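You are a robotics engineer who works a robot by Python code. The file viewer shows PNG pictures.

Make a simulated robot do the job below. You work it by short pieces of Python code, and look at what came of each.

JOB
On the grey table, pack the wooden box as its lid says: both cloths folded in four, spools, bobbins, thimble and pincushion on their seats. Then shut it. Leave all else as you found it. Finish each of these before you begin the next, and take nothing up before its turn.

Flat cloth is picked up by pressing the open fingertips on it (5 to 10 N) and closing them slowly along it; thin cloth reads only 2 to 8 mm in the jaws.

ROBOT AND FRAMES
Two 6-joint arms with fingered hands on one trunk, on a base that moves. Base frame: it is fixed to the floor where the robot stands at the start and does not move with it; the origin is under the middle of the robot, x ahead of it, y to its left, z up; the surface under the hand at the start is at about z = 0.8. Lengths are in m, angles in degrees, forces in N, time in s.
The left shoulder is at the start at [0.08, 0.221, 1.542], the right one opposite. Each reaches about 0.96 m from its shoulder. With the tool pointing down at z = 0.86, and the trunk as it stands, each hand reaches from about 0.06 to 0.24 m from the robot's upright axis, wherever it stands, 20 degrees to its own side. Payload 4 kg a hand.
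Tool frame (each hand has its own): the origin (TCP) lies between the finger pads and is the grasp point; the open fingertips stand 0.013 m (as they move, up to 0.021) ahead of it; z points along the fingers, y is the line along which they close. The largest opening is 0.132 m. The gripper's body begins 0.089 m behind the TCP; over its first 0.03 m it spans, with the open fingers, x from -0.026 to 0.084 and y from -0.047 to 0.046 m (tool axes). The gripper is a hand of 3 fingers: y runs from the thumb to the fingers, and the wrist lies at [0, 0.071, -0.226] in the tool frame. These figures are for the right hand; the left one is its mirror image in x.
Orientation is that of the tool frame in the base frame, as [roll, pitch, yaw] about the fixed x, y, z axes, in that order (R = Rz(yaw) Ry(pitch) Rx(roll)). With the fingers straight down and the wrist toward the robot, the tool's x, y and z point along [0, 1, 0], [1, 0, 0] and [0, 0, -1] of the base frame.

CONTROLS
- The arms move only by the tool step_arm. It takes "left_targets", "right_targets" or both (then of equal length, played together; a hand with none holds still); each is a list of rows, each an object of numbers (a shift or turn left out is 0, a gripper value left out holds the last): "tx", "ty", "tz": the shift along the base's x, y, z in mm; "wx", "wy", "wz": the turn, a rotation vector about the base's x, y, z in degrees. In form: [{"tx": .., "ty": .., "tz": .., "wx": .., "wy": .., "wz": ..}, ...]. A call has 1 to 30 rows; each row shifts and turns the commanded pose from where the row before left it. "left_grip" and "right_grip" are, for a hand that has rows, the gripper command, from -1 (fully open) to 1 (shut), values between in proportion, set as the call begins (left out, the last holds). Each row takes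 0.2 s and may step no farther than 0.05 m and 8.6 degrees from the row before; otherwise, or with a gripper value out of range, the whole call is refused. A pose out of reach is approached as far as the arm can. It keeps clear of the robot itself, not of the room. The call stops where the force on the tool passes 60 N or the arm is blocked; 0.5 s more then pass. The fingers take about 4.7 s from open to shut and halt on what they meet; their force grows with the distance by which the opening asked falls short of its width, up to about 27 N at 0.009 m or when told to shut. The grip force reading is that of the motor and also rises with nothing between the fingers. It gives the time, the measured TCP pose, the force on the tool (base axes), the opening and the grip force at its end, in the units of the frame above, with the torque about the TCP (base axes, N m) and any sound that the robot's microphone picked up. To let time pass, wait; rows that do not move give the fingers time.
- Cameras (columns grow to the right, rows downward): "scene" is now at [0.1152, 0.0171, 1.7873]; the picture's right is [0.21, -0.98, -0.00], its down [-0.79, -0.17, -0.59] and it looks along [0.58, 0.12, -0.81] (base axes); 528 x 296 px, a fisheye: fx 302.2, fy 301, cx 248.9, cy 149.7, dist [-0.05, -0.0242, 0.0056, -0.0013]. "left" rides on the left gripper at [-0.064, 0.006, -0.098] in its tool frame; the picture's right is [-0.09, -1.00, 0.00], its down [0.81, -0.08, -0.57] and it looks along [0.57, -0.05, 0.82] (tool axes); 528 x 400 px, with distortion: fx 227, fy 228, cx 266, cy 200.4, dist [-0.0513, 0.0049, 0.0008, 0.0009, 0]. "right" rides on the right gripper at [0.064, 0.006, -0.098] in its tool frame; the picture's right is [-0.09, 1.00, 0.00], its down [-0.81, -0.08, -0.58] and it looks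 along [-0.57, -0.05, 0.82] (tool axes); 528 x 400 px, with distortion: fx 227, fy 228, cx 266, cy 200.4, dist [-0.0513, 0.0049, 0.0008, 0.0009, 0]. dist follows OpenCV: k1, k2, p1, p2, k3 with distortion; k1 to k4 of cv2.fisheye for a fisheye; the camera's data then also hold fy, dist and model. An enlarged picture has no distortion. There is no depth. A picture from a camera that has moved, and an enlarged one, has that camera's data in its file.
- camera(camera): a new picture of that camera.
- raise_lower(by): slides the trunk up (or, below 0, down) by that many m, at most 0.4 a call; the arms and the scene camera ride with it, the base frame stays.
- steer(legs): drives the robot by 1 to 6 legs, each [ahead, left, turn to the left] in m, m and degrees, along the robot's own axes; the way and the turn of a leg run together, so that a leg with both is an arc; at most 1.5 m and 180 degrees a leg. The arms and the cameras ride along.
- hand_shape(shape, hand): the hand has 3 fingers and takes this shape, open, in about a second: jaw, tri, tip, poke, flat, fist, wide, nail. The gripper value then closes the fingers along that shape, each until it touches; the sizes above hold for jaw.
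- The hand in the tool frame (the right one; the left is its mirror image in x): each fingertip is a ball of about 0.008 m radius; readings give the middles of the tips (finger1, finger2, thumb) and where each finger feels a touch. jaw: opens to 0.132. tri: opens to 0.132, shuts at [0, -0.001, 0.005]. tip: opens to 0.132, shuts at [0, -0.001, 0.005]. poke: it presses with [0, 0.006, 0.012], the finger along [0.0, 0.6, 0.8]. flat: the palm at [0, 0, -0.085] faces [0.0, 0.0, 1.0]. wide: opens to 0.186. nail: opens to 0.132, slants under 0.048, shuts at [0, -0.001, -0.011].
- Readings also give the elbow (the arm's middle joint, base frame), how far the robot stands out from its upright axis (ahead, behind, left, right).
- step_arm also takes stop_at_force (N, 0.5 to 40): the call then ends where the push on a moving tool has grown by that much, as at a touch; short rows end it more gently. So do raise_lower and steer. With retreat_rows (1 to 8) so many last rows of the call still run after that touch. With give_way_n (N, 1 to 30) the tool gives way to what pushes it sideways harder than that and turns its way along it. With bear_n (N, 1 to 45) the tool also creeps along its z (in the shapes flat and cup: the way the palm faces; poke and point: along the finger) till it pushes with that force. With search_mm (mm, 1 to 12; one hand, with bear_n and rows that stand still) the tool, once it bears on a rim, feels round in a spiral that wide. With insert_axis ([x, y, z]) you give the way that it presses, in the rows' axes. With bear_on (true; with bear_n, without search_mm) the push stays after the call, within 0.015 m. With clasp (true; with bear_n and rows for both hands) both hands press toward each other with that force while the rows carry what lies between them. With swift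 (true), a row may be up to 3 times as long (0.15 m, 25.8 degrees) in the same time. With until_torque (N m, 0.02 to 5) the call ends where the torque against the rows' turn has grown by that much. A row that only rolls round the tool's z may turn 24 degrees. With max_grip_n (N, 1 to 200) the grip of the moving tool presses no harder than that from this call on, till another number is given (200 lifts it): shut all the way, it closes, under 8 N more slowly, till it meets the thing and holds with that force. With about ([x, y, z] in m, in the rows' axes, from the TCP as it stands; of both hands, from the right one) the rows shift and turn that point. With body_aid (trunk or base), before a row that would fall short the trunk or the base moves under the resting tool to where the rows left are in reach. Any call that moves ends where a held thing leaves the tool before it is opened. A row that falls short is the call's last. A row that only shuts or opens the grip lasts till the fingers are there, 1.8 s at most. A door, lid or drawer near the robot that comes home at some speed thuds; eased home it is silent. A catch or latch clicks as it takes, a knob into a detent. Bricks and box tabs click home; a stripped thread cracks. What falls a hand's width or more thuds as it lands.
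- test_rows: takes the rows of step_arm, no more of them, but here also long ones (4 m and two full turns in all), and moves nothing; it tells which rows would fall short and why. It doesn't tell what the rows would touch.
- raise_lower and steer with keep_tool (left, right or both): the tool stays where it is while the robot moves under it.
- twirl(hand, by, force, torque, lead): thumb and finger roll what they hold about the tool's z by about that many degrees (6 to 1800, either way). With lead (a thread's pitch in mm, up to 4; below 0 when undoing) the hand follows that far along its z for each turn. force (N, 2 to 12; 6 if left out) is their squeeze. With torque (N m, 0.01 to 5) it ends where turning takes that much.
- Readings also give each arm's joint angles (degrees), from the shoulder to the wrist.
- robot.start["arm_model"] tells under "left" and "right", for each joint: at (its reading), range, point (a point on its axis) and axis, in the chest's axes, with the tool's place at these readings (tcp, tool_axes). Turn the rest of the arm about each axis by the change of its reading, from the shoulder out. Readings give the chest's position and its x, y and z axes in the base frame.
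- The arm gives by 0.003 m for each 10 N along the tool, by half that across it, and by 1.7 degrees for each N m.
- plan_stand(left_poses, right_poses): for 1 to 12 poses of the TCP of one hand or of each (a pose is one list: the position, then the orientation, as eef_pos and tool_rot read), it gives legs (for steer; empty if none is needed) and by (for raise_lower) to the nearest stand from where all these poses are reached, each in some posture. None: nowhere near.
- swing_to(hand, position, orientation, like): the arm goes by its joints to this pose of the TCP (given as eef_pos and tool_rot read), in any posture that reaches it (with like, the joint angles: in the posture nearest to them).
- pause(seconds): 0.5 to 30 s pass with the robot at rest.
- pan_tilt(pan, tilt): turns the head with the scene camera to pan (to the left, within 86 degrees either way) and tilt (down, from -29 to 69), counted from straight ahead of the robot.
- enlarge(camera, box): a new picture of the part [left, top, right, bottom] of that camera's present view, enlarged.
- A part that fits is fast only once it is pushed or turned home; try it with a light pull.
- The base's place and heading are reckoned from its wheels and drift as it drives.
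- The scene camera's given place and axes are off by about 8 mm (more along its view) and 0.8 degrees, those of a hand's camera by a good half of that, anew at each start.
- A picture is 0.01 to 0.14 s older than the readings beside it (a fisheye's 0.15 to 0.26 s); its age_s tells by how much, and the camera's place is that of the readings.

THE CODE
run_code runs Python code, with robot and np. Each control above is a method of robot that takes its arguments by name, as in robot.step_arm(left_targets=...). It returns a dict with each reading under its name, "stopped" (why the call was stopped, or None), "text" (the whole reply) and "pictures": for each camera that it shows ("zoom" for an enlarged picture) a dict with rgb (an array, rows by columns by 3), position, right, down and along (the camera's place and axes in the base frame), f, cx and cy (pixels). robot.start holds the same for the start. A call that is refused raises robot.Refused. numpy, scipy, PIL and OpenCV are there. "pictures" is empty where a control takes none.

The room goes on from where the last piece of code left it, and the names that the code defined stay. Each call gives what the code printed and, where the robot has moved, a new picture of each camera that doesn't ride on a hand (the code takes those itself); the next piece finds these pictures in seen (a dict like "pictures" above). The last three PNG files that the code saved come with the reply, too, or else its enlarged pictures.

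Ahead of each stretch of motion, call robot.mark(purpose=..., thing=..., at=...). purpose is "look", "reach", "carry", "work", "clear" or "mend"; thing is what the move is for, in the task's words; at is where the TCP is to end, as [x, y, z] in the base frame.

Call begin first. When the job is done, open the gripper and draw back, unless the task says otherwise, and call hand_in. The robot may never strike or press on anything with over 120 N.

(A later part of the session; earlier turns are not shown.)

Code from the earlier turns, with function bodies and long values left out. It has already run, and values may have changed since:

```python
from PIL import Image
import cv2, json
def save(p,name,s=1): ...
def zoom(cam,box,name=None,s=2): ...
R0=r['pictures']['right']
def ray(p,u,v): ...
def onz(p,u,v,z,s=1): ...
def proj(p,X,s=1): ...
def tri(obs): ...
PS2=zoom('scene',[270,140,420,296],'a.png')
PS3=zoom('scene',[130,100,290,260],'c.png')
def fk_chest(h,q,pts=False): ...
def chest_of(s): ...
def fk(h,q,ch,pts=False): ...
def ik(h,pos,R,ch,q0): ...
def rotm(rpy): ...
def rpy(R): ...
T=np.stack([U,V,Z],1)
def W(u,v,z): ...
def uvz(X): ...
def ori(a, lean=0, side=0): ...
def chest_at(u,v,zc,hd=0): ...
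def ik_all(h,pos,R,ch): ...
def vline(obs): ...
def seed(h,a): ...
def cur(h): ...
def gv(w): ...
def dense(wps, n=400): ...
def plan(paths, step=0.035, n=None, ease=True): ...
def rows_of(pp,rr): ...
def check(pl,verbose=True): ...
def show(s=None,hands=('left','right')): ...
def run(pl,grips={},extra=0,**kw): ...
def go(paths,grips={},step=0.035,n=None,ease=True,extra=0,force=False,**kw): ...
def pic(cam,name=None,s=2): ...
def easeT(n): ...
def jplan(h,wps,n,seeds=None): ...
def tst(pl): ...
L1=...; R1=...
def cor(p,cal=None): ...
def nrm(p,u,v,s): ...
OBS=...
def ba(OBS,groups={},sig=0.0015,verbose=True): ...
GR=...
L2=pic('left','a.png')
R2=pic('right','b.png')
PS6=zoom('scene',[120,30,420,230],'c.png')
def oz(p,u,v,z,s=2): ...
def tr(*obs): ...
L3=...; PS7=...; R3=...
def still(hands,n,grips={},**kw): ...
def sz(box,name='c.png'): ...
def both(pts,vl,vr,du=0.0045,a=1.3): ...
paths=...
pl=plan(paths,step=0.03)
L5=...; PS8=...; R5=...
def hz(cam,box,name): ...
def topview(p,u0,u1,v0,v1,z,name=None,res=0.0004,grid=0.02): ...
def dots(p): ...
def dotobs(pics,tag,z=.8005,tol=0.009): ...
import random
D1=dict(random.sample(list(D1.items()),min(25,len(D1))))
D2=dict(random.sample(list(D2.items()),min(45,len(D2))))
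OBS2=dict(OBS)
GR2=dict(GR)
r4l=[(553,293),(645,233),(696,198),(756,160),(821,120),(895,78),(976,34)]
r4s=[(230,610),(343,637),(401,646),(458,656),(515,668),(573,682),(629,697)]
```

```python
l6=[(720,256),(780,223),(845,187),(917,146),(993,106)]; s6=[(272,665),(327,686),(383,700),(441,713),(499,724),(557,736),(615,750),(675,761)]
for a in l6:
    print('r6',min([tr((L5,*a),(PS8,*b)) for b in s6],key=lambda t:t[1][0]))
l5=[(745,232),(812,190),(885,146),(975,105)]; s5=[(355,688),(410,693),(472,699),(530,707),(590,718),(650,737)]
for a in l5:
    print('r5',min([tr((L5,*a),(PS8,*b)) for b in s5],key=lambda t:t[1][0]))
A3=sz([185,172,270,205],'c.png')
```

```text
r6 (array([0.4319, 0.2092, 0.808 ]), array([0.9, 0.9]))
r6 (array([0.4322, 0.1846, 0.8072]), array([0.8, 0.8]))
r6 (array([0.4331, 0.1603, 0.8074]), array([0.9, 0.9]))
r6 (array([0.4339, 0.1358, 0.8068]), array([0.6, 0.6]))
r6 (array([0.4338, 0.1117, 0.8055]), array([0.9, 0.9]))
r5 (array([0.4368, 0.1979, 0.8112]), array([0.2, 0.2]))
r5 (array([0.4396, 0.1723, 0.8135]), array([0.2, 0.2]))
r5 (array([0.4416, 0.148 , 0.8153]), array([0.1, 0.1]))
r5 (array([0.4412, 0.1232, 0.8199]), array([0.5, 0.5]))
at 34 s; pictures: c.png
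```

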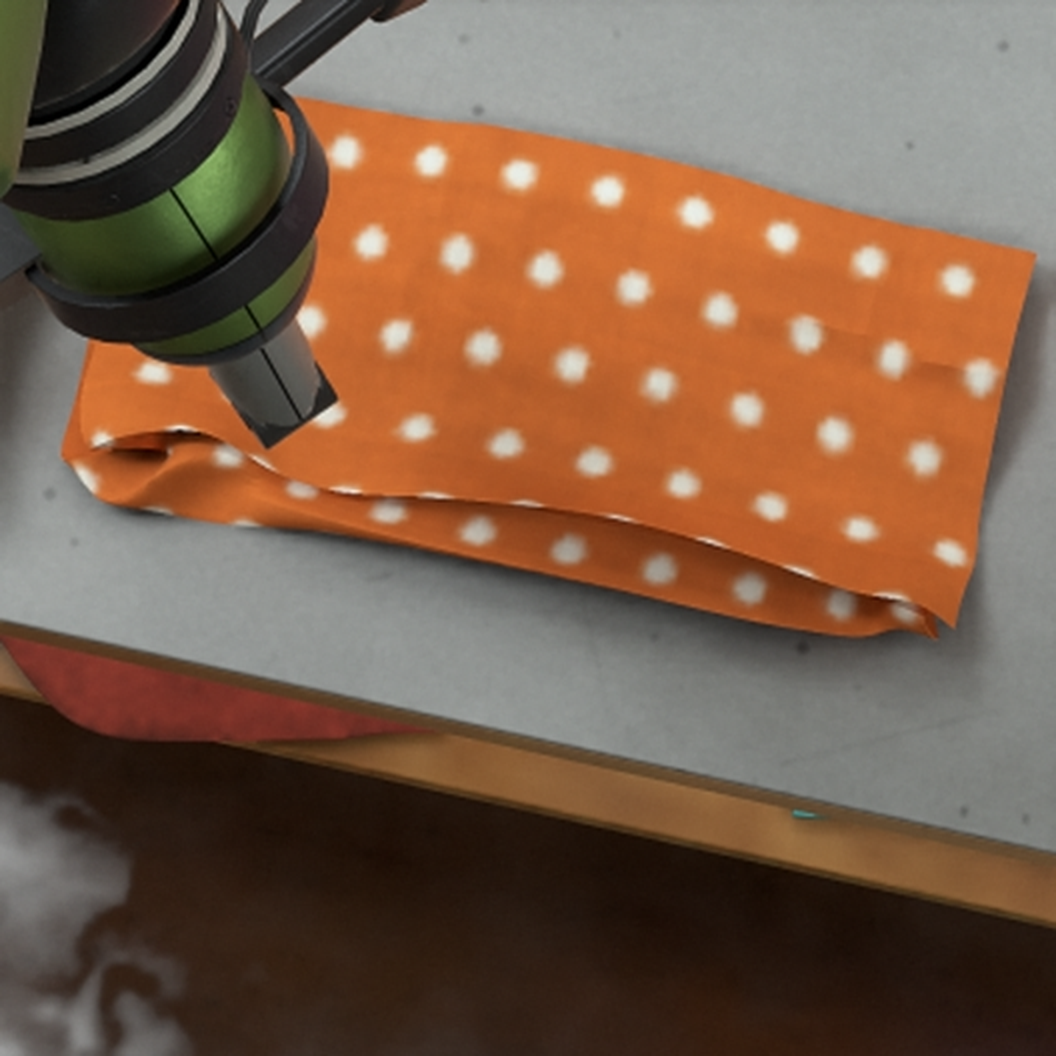

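```python
robot.mark(purpose='mend',thing='orange cloth',at=list(W(.492,.178,.815)))
pl=plan({'left':[(W(.485,.19,.855),ori(85,-2)),(W(.492,.178,.832),ori(90,0)),(W(.492,.178,.8185),ori(90,0))]},step=0.028)
if tst(pl):
    run(pl,{'left':gv(.032)})
    s=still(('left',),4,bear_n=2.5); print(s['left_mean force'],uvz(s['left_wrist_torque']))
    L6=pic('left','a.png'); PS9=sz([170,110,300,220])
```

```text
every row is in reach
t 36.8 stopped: None
left uvz [0.4925 0.1781 0.8181] a 90.0 zaxis [-0.002  0.002 -1.   ] F [-0.1 -0.4  0.3] gap 0.0307 gf 0.0 q [  0. -10.   0.  86.  41. -79.  80.]
t 37.7 stopped: None
left uvz [0.4922 0.1779 0.8162] a 90.0 zaxis [-0.002  0.002 -1.   ] F [-0.3 -1.1  0.3] gap 0.0307 gf 0.2 q [  0. -10.   0.  86.  41. -79.  80.]
[-0.4, -0.43, 0.37] [ 0.2027 -0.0469  0.    ]
at 38 s; pictures: scene, a.png, c.png
```

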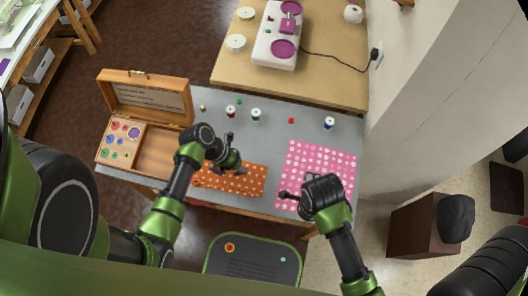

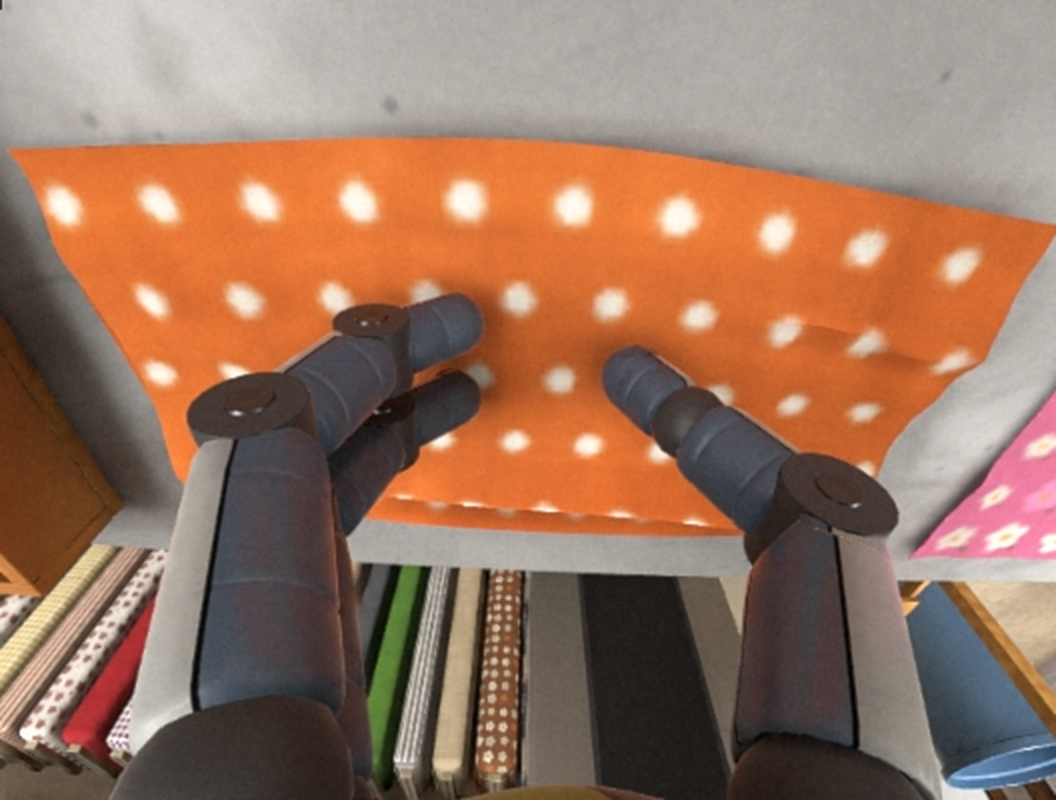

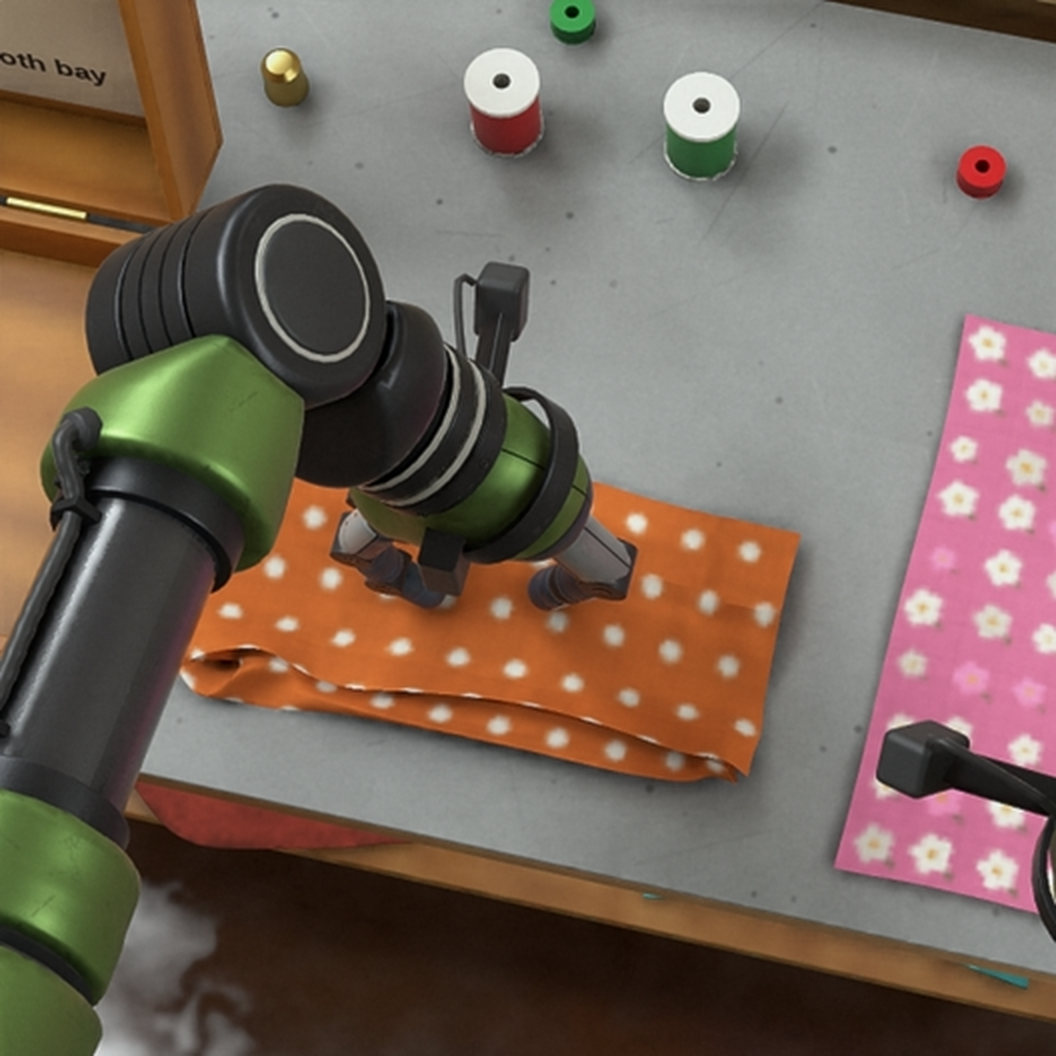

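```python
def rel(h,d,n=None,R=None,grips={},step=0.01,**kw):
    p_,R_=cur(h); pl=plan({h:[(p_+T@np.array(d,float),R_ if R is None else R)]},step=step,n=n)
    return run(pl,grips,**kw)
robot.mark(purpose='mend',thing='orange cloth',at=list(W(.47,.178,.816)))
rel('left',[-.012,0,0],n=3)
L7=pic('left','a.png'); PS10=sz([170,110,300,220],'b.png')
im=np.vstack([topview(PS9,.39,.56,0.02,.34,.804),topview(PS10,.39,.56,0.02,.34,.804)]); Image.fromarray(im).save('c.png')
```

```text
t 38.7 stopped: None
left uvz [0.4806 0.1779 0.8156] a 90.0 zaxis [-0.002  0.003 -1.   ] F [-1.1 -0.8  0.2] gap 0.031 gf 0.0 q [  0. -12.   0.  87.  41. -79.  80.]
at 39 s; pictures: scene, a.png, b.png, c.png
```

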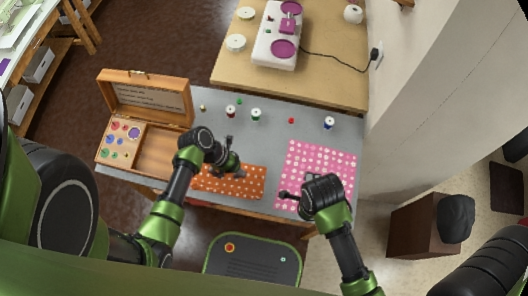

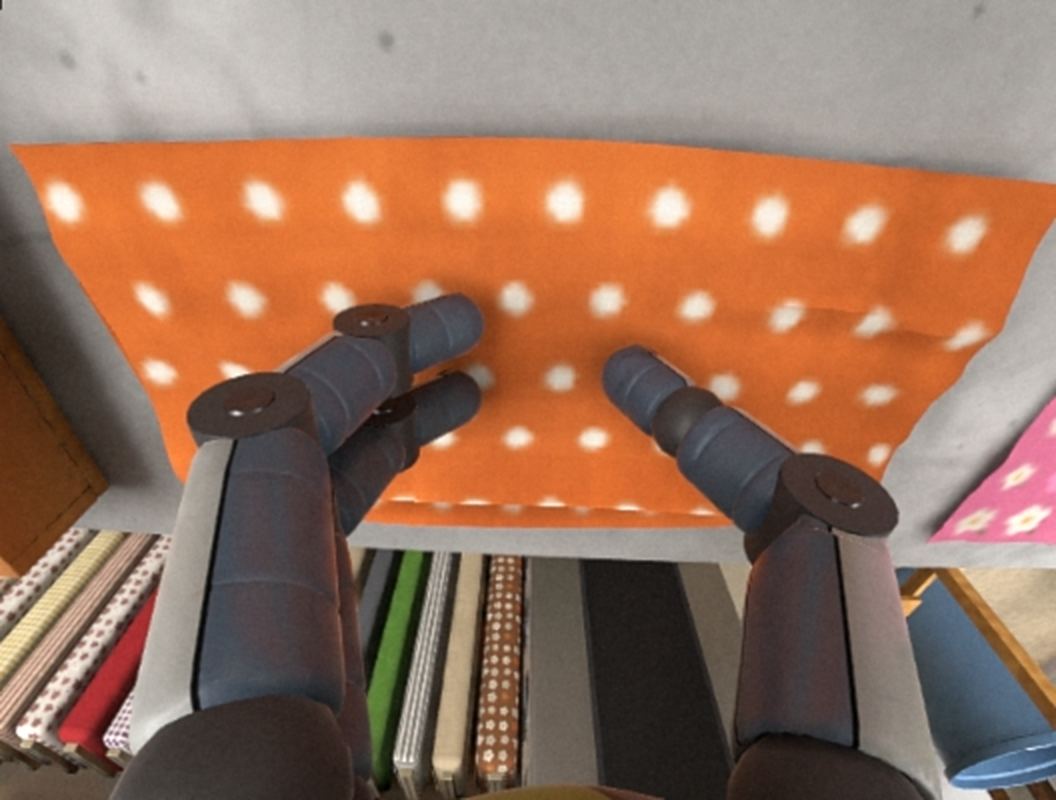

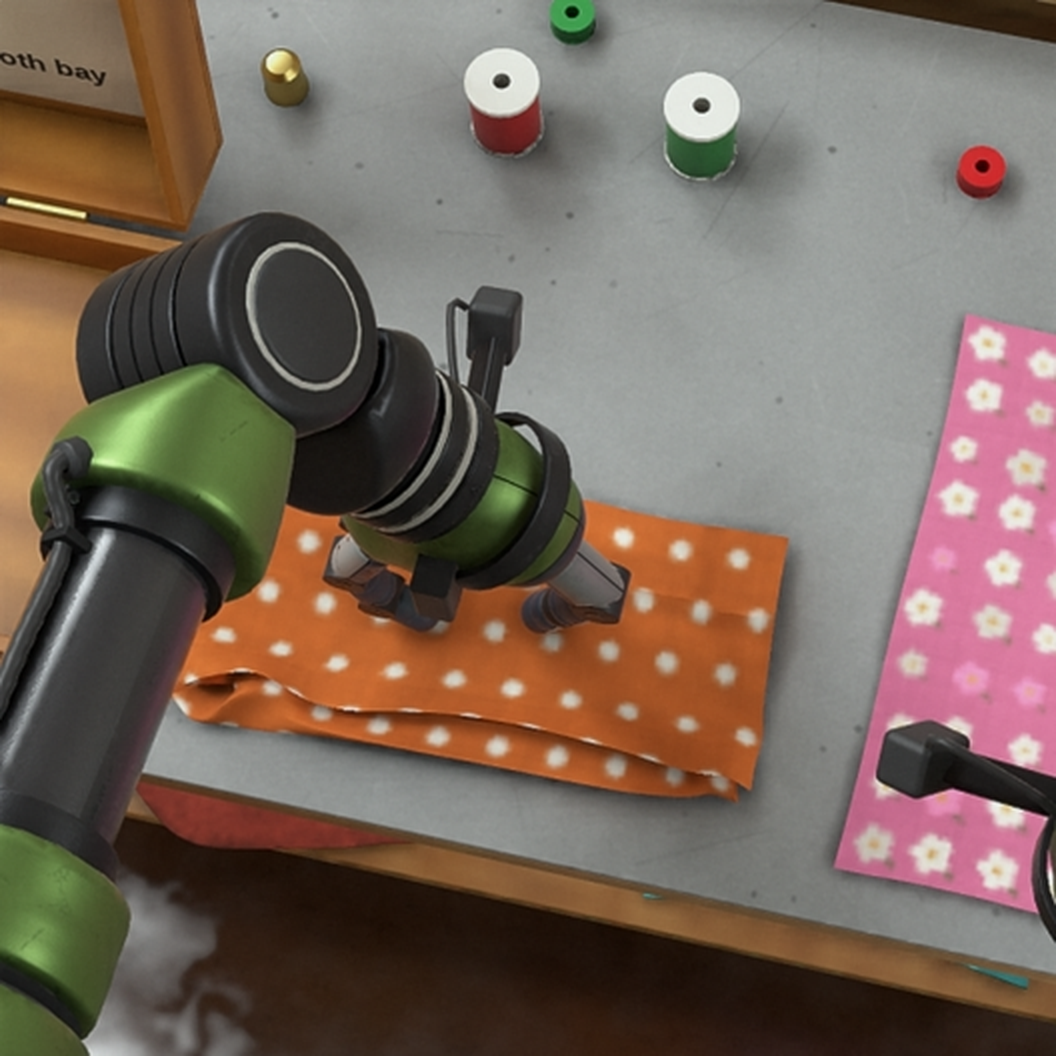

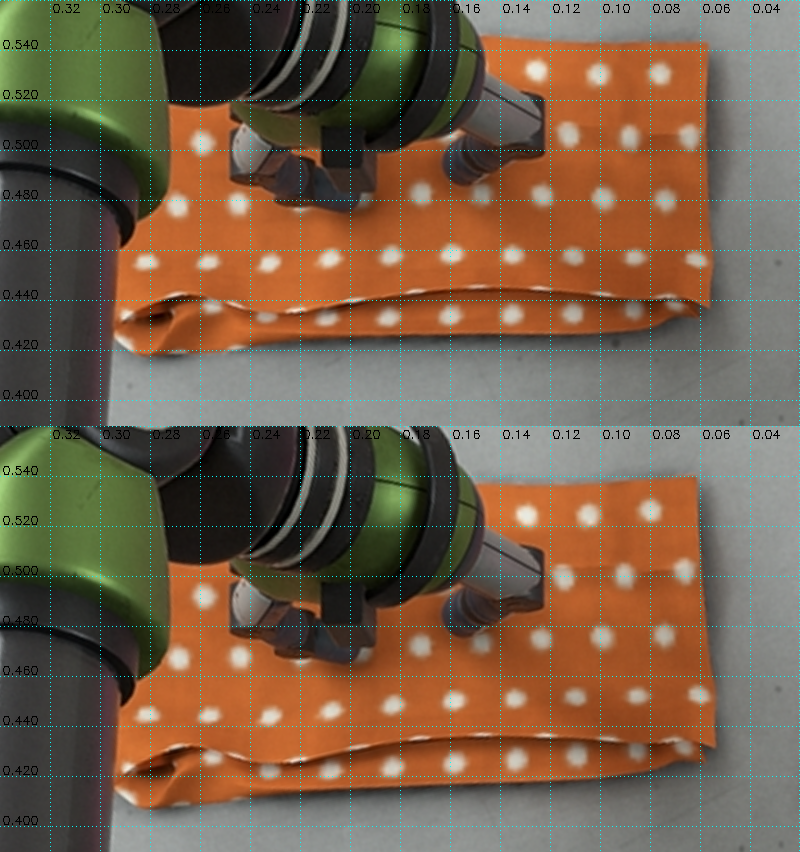

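```python
robot.mark(purpose='mend',thing='orange cloth',at=list(W(.427,.19,.82)))
rel('left',[0,0,.008],n=2)
pl=plan({'left':[(W(.468,.19,.8215),ori(90,0))]},n=9)
run(pl,{'left':gv(.114)},extra=4)
pl=plan({'left':[(W(.458,.19,.8195),ori(90,0)),(W(.430,.19,.8195),ori(90,0))]},n=7)
if tst(pl): run(pl)
L8=pic('left','a.png'); PS11=sz([170,110,300,220],'b.png')
im=np.vstack([topview(PS10,.38,.55,0.02,.34,.804),topview(PS11,.38,.55,0.02,.34,.804)]); Image.fromarray(im).save('c.png')
```

```text
t 39.6 stopped: None
left uvz [0.4799 0.1784 0.8235] a 90.0 zaxis [-0.002  0.002 -1.   ] F [-0.8 -0.4 -0.1] gap 0.031 gf 0.1 q [  0. -13.   0.  89.  41. -80.  81.]
t 43.2 stopped: None
left uvz [0.4685 0.1896 0.8216] a 90.0 zaxis [-0.002  0.002 -1.   ] F [-0.8 -1.2  0.4] gap 0.1115 gf 0.1 q [  3. -14.   0.  90.  40. -81.  79.]
every row is in reach
t 45.0 stopped: None
left uvz [0.43   0.1906 0.8194] a 90.0 zaxis [-0.002  0.002 -1.   ] F [-0.5 -0.9  0.4] gap 0.1115 gf 0.0 q [  3. -20.   0.  94.  40. -80.  77.]
at 45 s; pictures: scene, a.png, b.png, c.png
```

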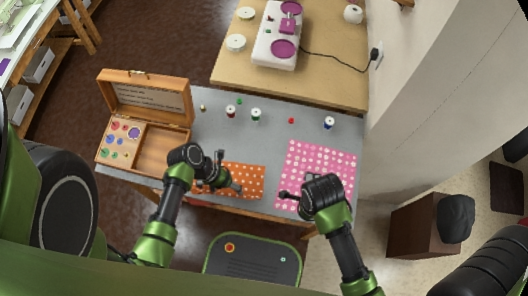

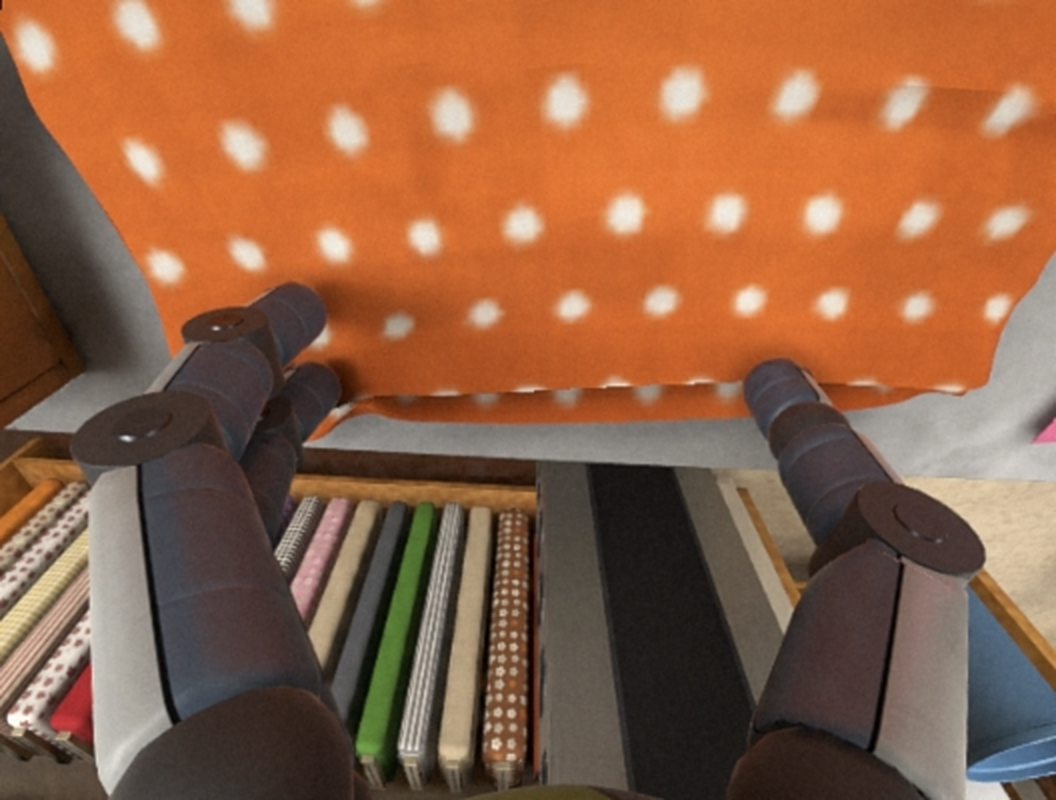

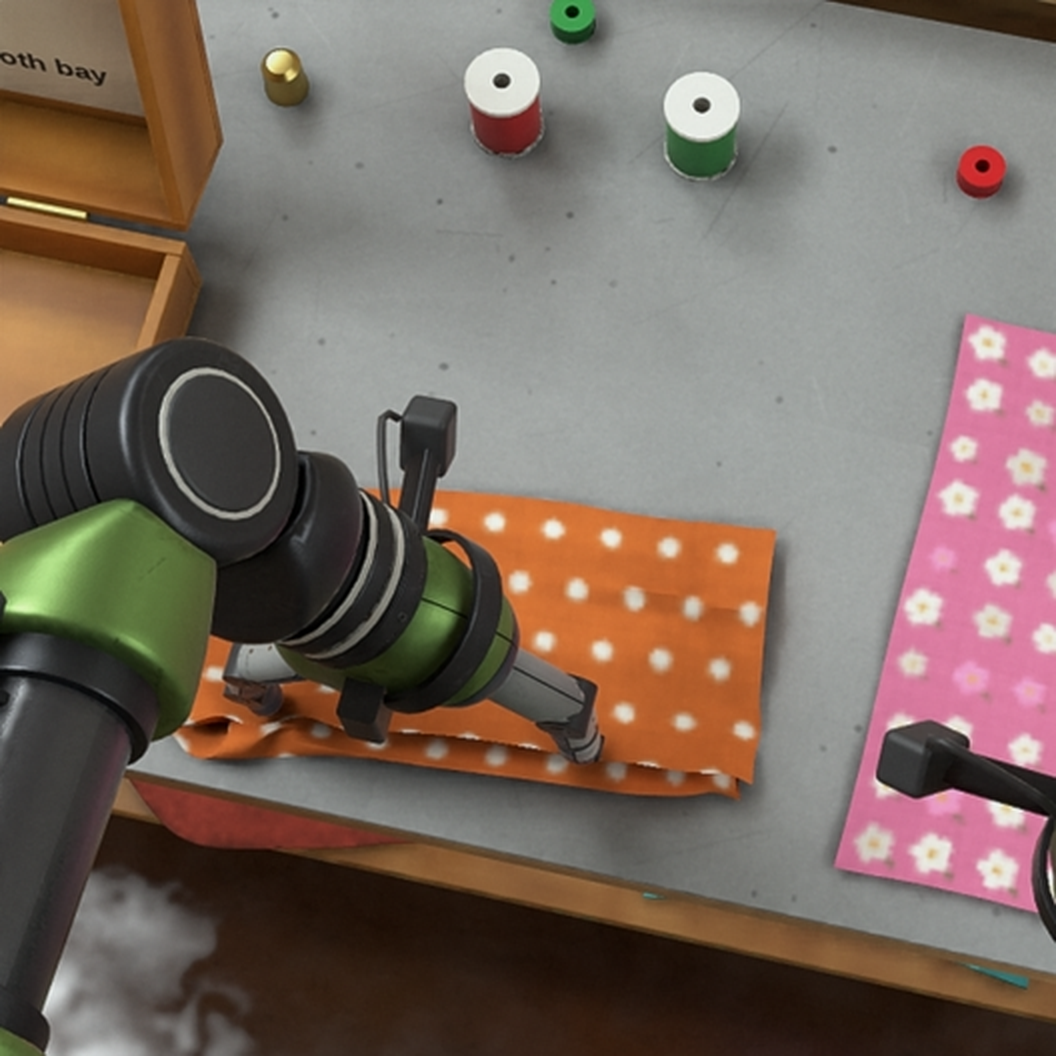

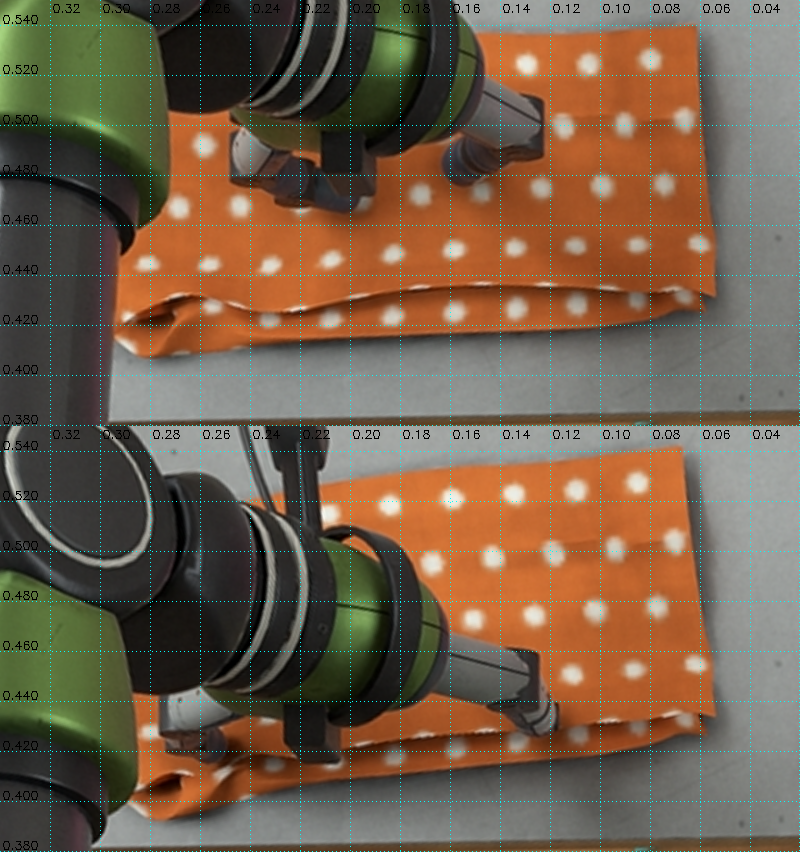

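```python
robot.mark(purpose='reach',thing='orange cloth',at=list(W(.466,.178,.815)))
pl=plan({'left':[(W(.434,.19,.835),ori(90,0)),(W(.458,.18,.838),ori(95,0)),(W(.466,.178,.828),ori(97,0))]},n=12)
if tst(pl): run(pl,{'left':gv(.034)},extra=2)
L9=pic('left','a.png'); PS12=sz([170,110,300,220],'b.png')
im=np.vstack([topview(PS12,.38,.56,0.02,.34,.804),topview(L9,.38,.56,0.02,.34,.804)]); Image.fromarray(im).save('c.png')
```

```text
every row is in reach
t 47.9 stopped: None
left uvz [0.4658 0.1779 0.8279] a 97.0 zaxis [ 0.002 -0.002 -1.   ] F [-0.4 -1.   0.7] gap 0.0338 gf 0.1 q [  0. -16.   0.  93.  41. -75.  86.]
at 48 s; pictures: scene, a.png, b.png, c.png
```

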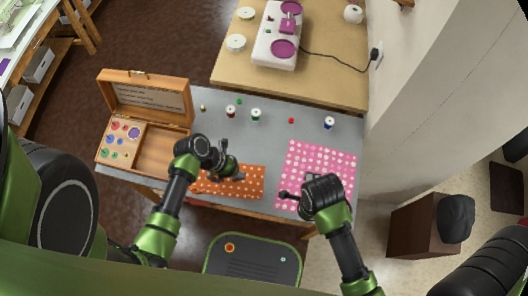

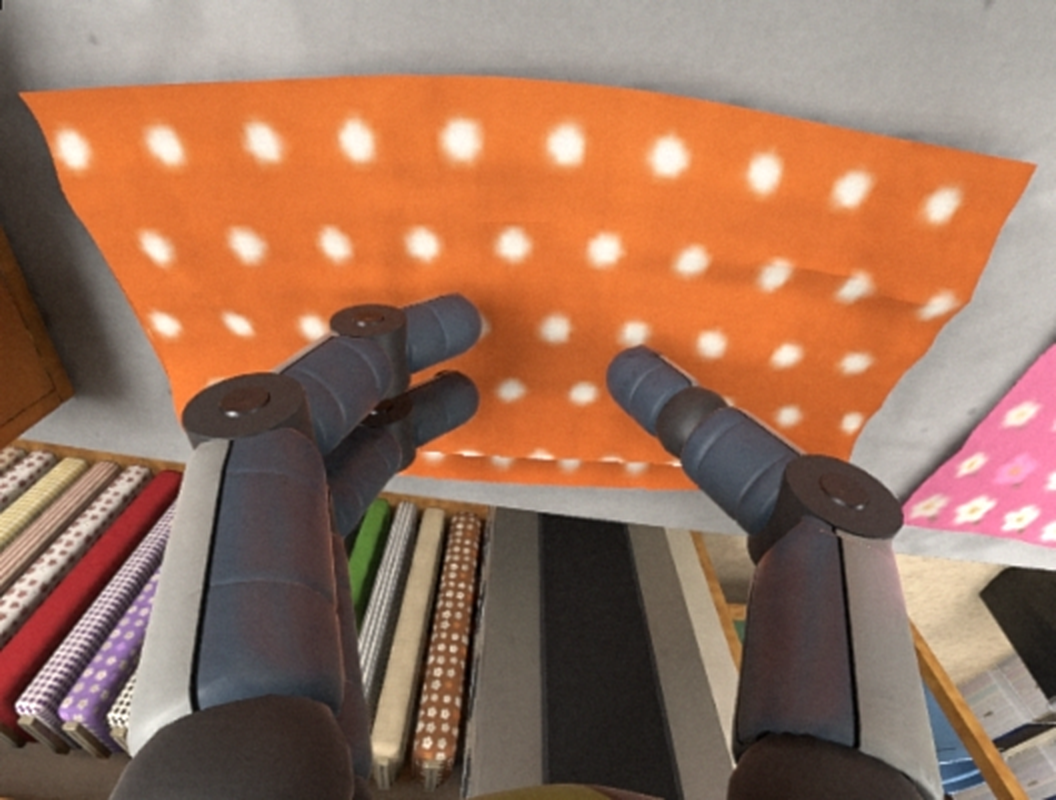

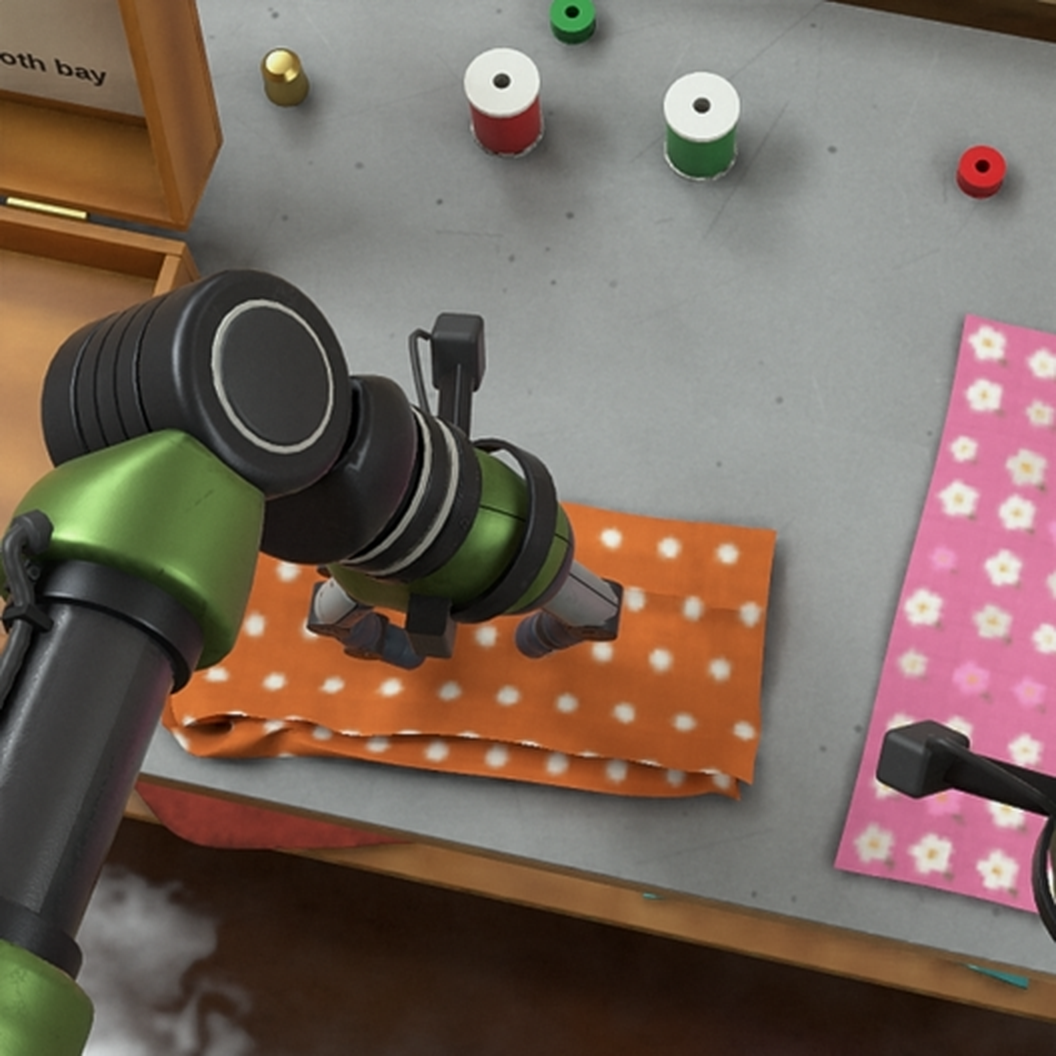

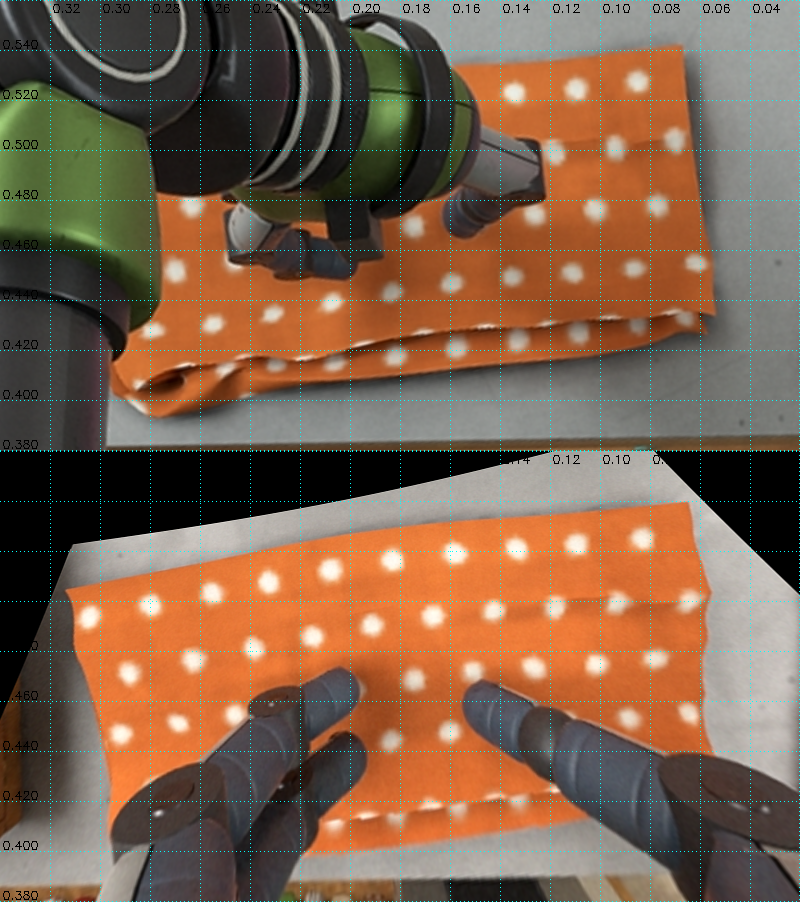

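```python
pl=plan({'left':[(W(.463,.182,.8175),ori(98,0))]},n=3); run(pl)
robot.mark(purpose='work',thing='orange cloth',at=list(W(.463,.182,.86)))
s=still(('left',),5,bear_n=7)
s=still(('left',),7,{'left':1},bear_n=7)
L10=pic('left','a.png')
rel('left',[0,0,.04],step=.012)
L11=pic('left','b.png'); PS13=sz([170,110,300,220],'c.png')
```

```text
t 49.2 stopped: None
left uvz [0.4627 0.1815 0.8173] a 97.9 zaxis [ 0.    -0.002 -1.   ] F [-0.9 -0.8  0. ] gap 0.0338 gf 0.1 q [  1. -16.   0.  91.  42. -74.  85.]
t 50.4 stopped: None
left uvz [0.4629 0.1813 0.8148] a 97.9 zaxis [ 0.002  0.    -1.   ] F [-2.3 -0.4  7.7] gap 0.0343 gf 0.0 q [  1. -16.   0.  90.  42. -74.  85.]
t 54.0 stopped: None
left uvz [0.4639 0.1813 0.8156] a 97.9 zaxis [ 0.007 -0.002 -1.   ] F [-0.2 -1.4  5.9] gap 0.0 gf 27.1 q [  1. -16.   0.  90.  42. -74.  84.]
t 55.7 stopped: None
left uvz [0.4629 0.1813 0.8529] a 97.9 zaxis [ 0.004 -0.001 -1.   ] F [-1.  -0.8 -0.8] gap 0.0 gf 26.6 q [  1. -18.   0.  98.  41. -78.  89.]
at 56 s; pictures: scene, a.png, b.png, c.png
```

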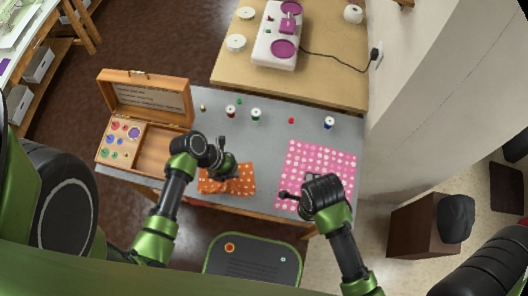

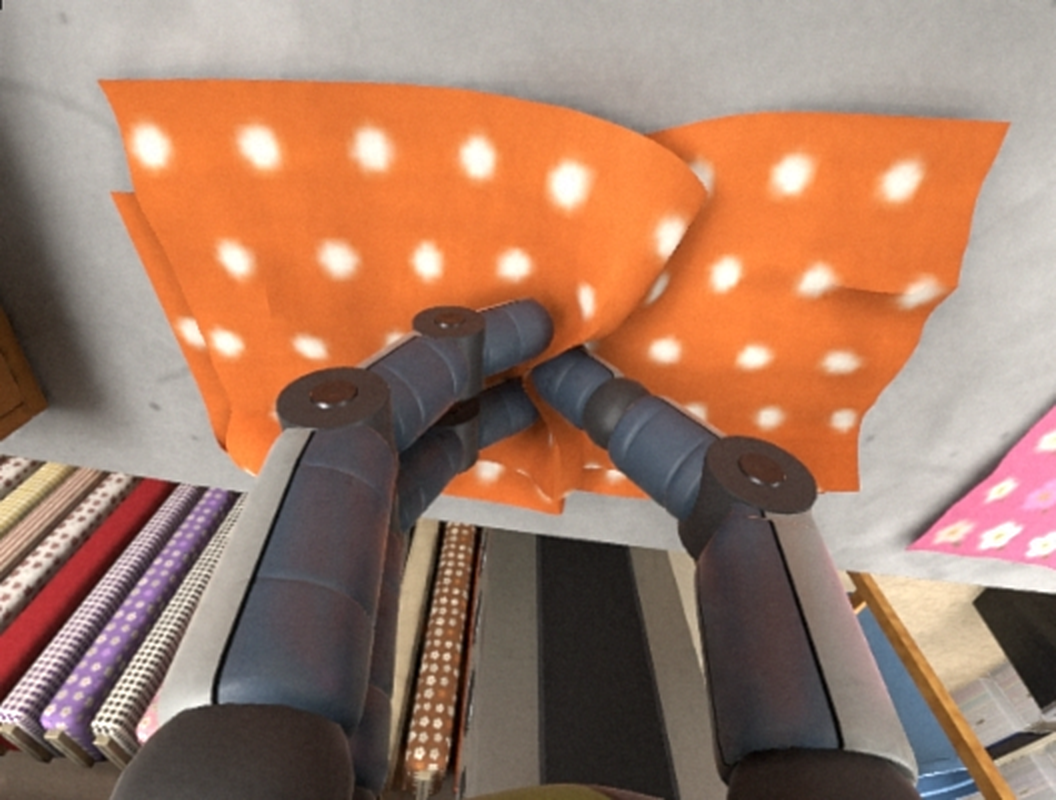

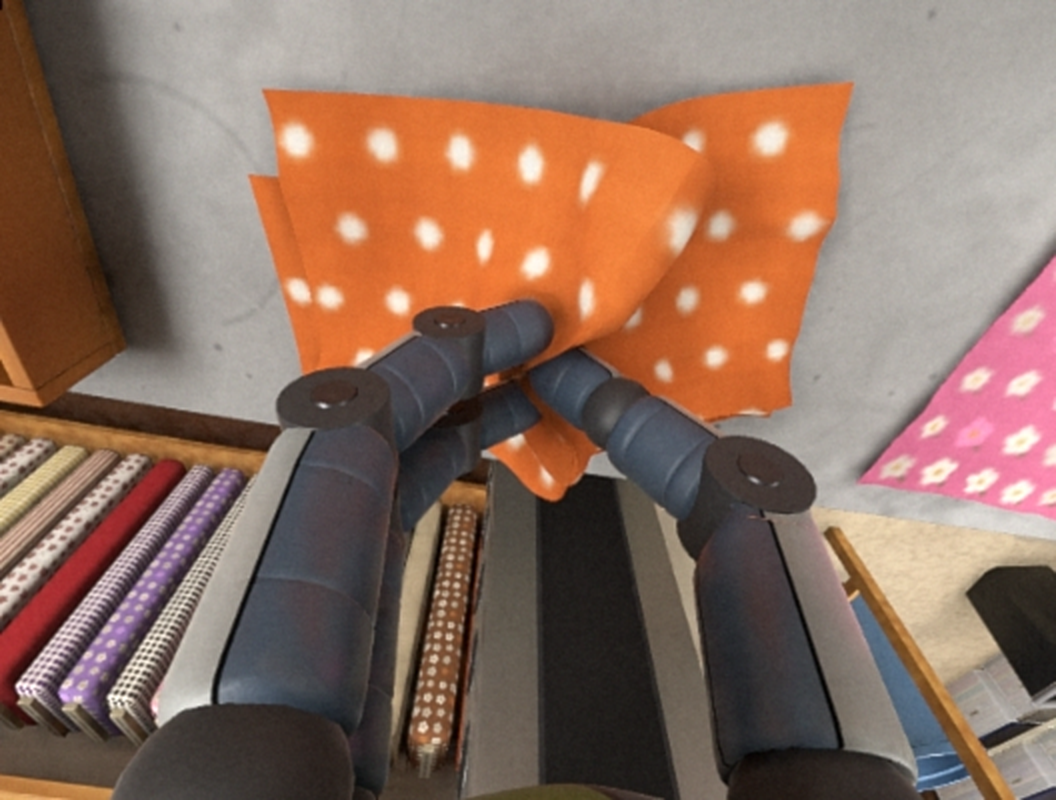

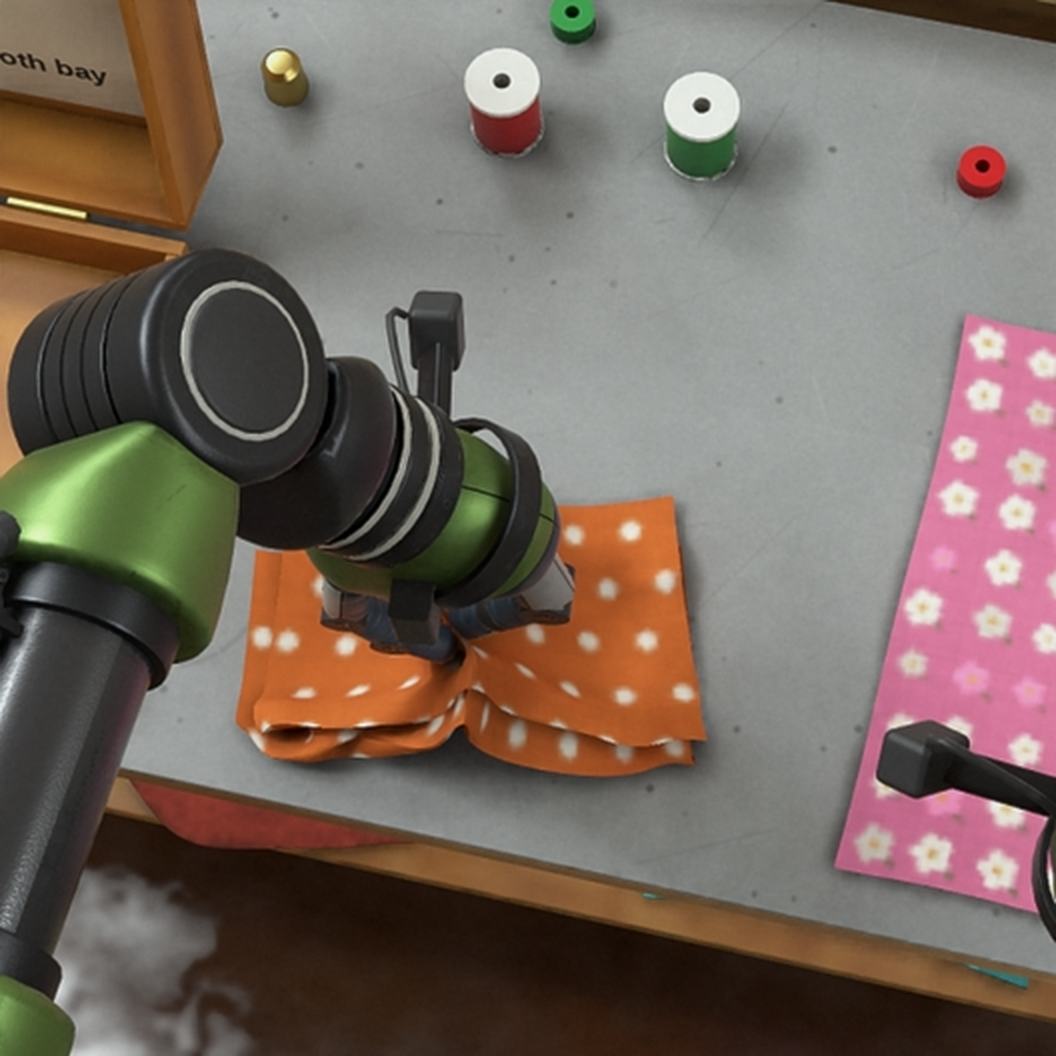

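```python
robot.mark(purpose='carry',thing='orange cloth',at=list(W(.495,.465,.84)))
pl=plan({'left':[(W(.475,.195,.91),ori(95,0)),(W(.495,.25,.945),ori(90,0))]},step=.018)
if tst(pl): run(pl)
L12=pic('left','a.png'); PS14=sz([120,100,260,210],'c.png'); R12=pic('right')
print('bay FR in',tr((L5,207,112),(PS13,166,253)) )
for n,u,v in [('FL',377,476),('NL',311,656),('div FL',365,472),('div NL',297,652),('box NL',119,624)]: print(n,oz(PS7,u,v,.835))
```

```text
every row is in reach
t 58.1 stopped: None
left uvz [0.4949 0.2501 0.9448] a 90.2 zaxis [-0.004  0.003 -1.   ] F [-0.9 -0.5  0.2] gap 0.0 gf 27.0 q [  14.  -12.    0.  109.   40. -104.   84.]
bay FR in (array([0.5945, 0.3485, 0.8331]), array([0.3, 0.3]))
FL [0.5892 0.4989 0.835 ]
NL [0.4165 0.4929 0.835 ]
div FL [0.5905 0.5109 0.835 ]
div NL [0.4171 0.5058 0.835 ]
box NL [0.4055 0.6641 0.835 ]
at 59 s; pictures: scene, a.png, c.png
```

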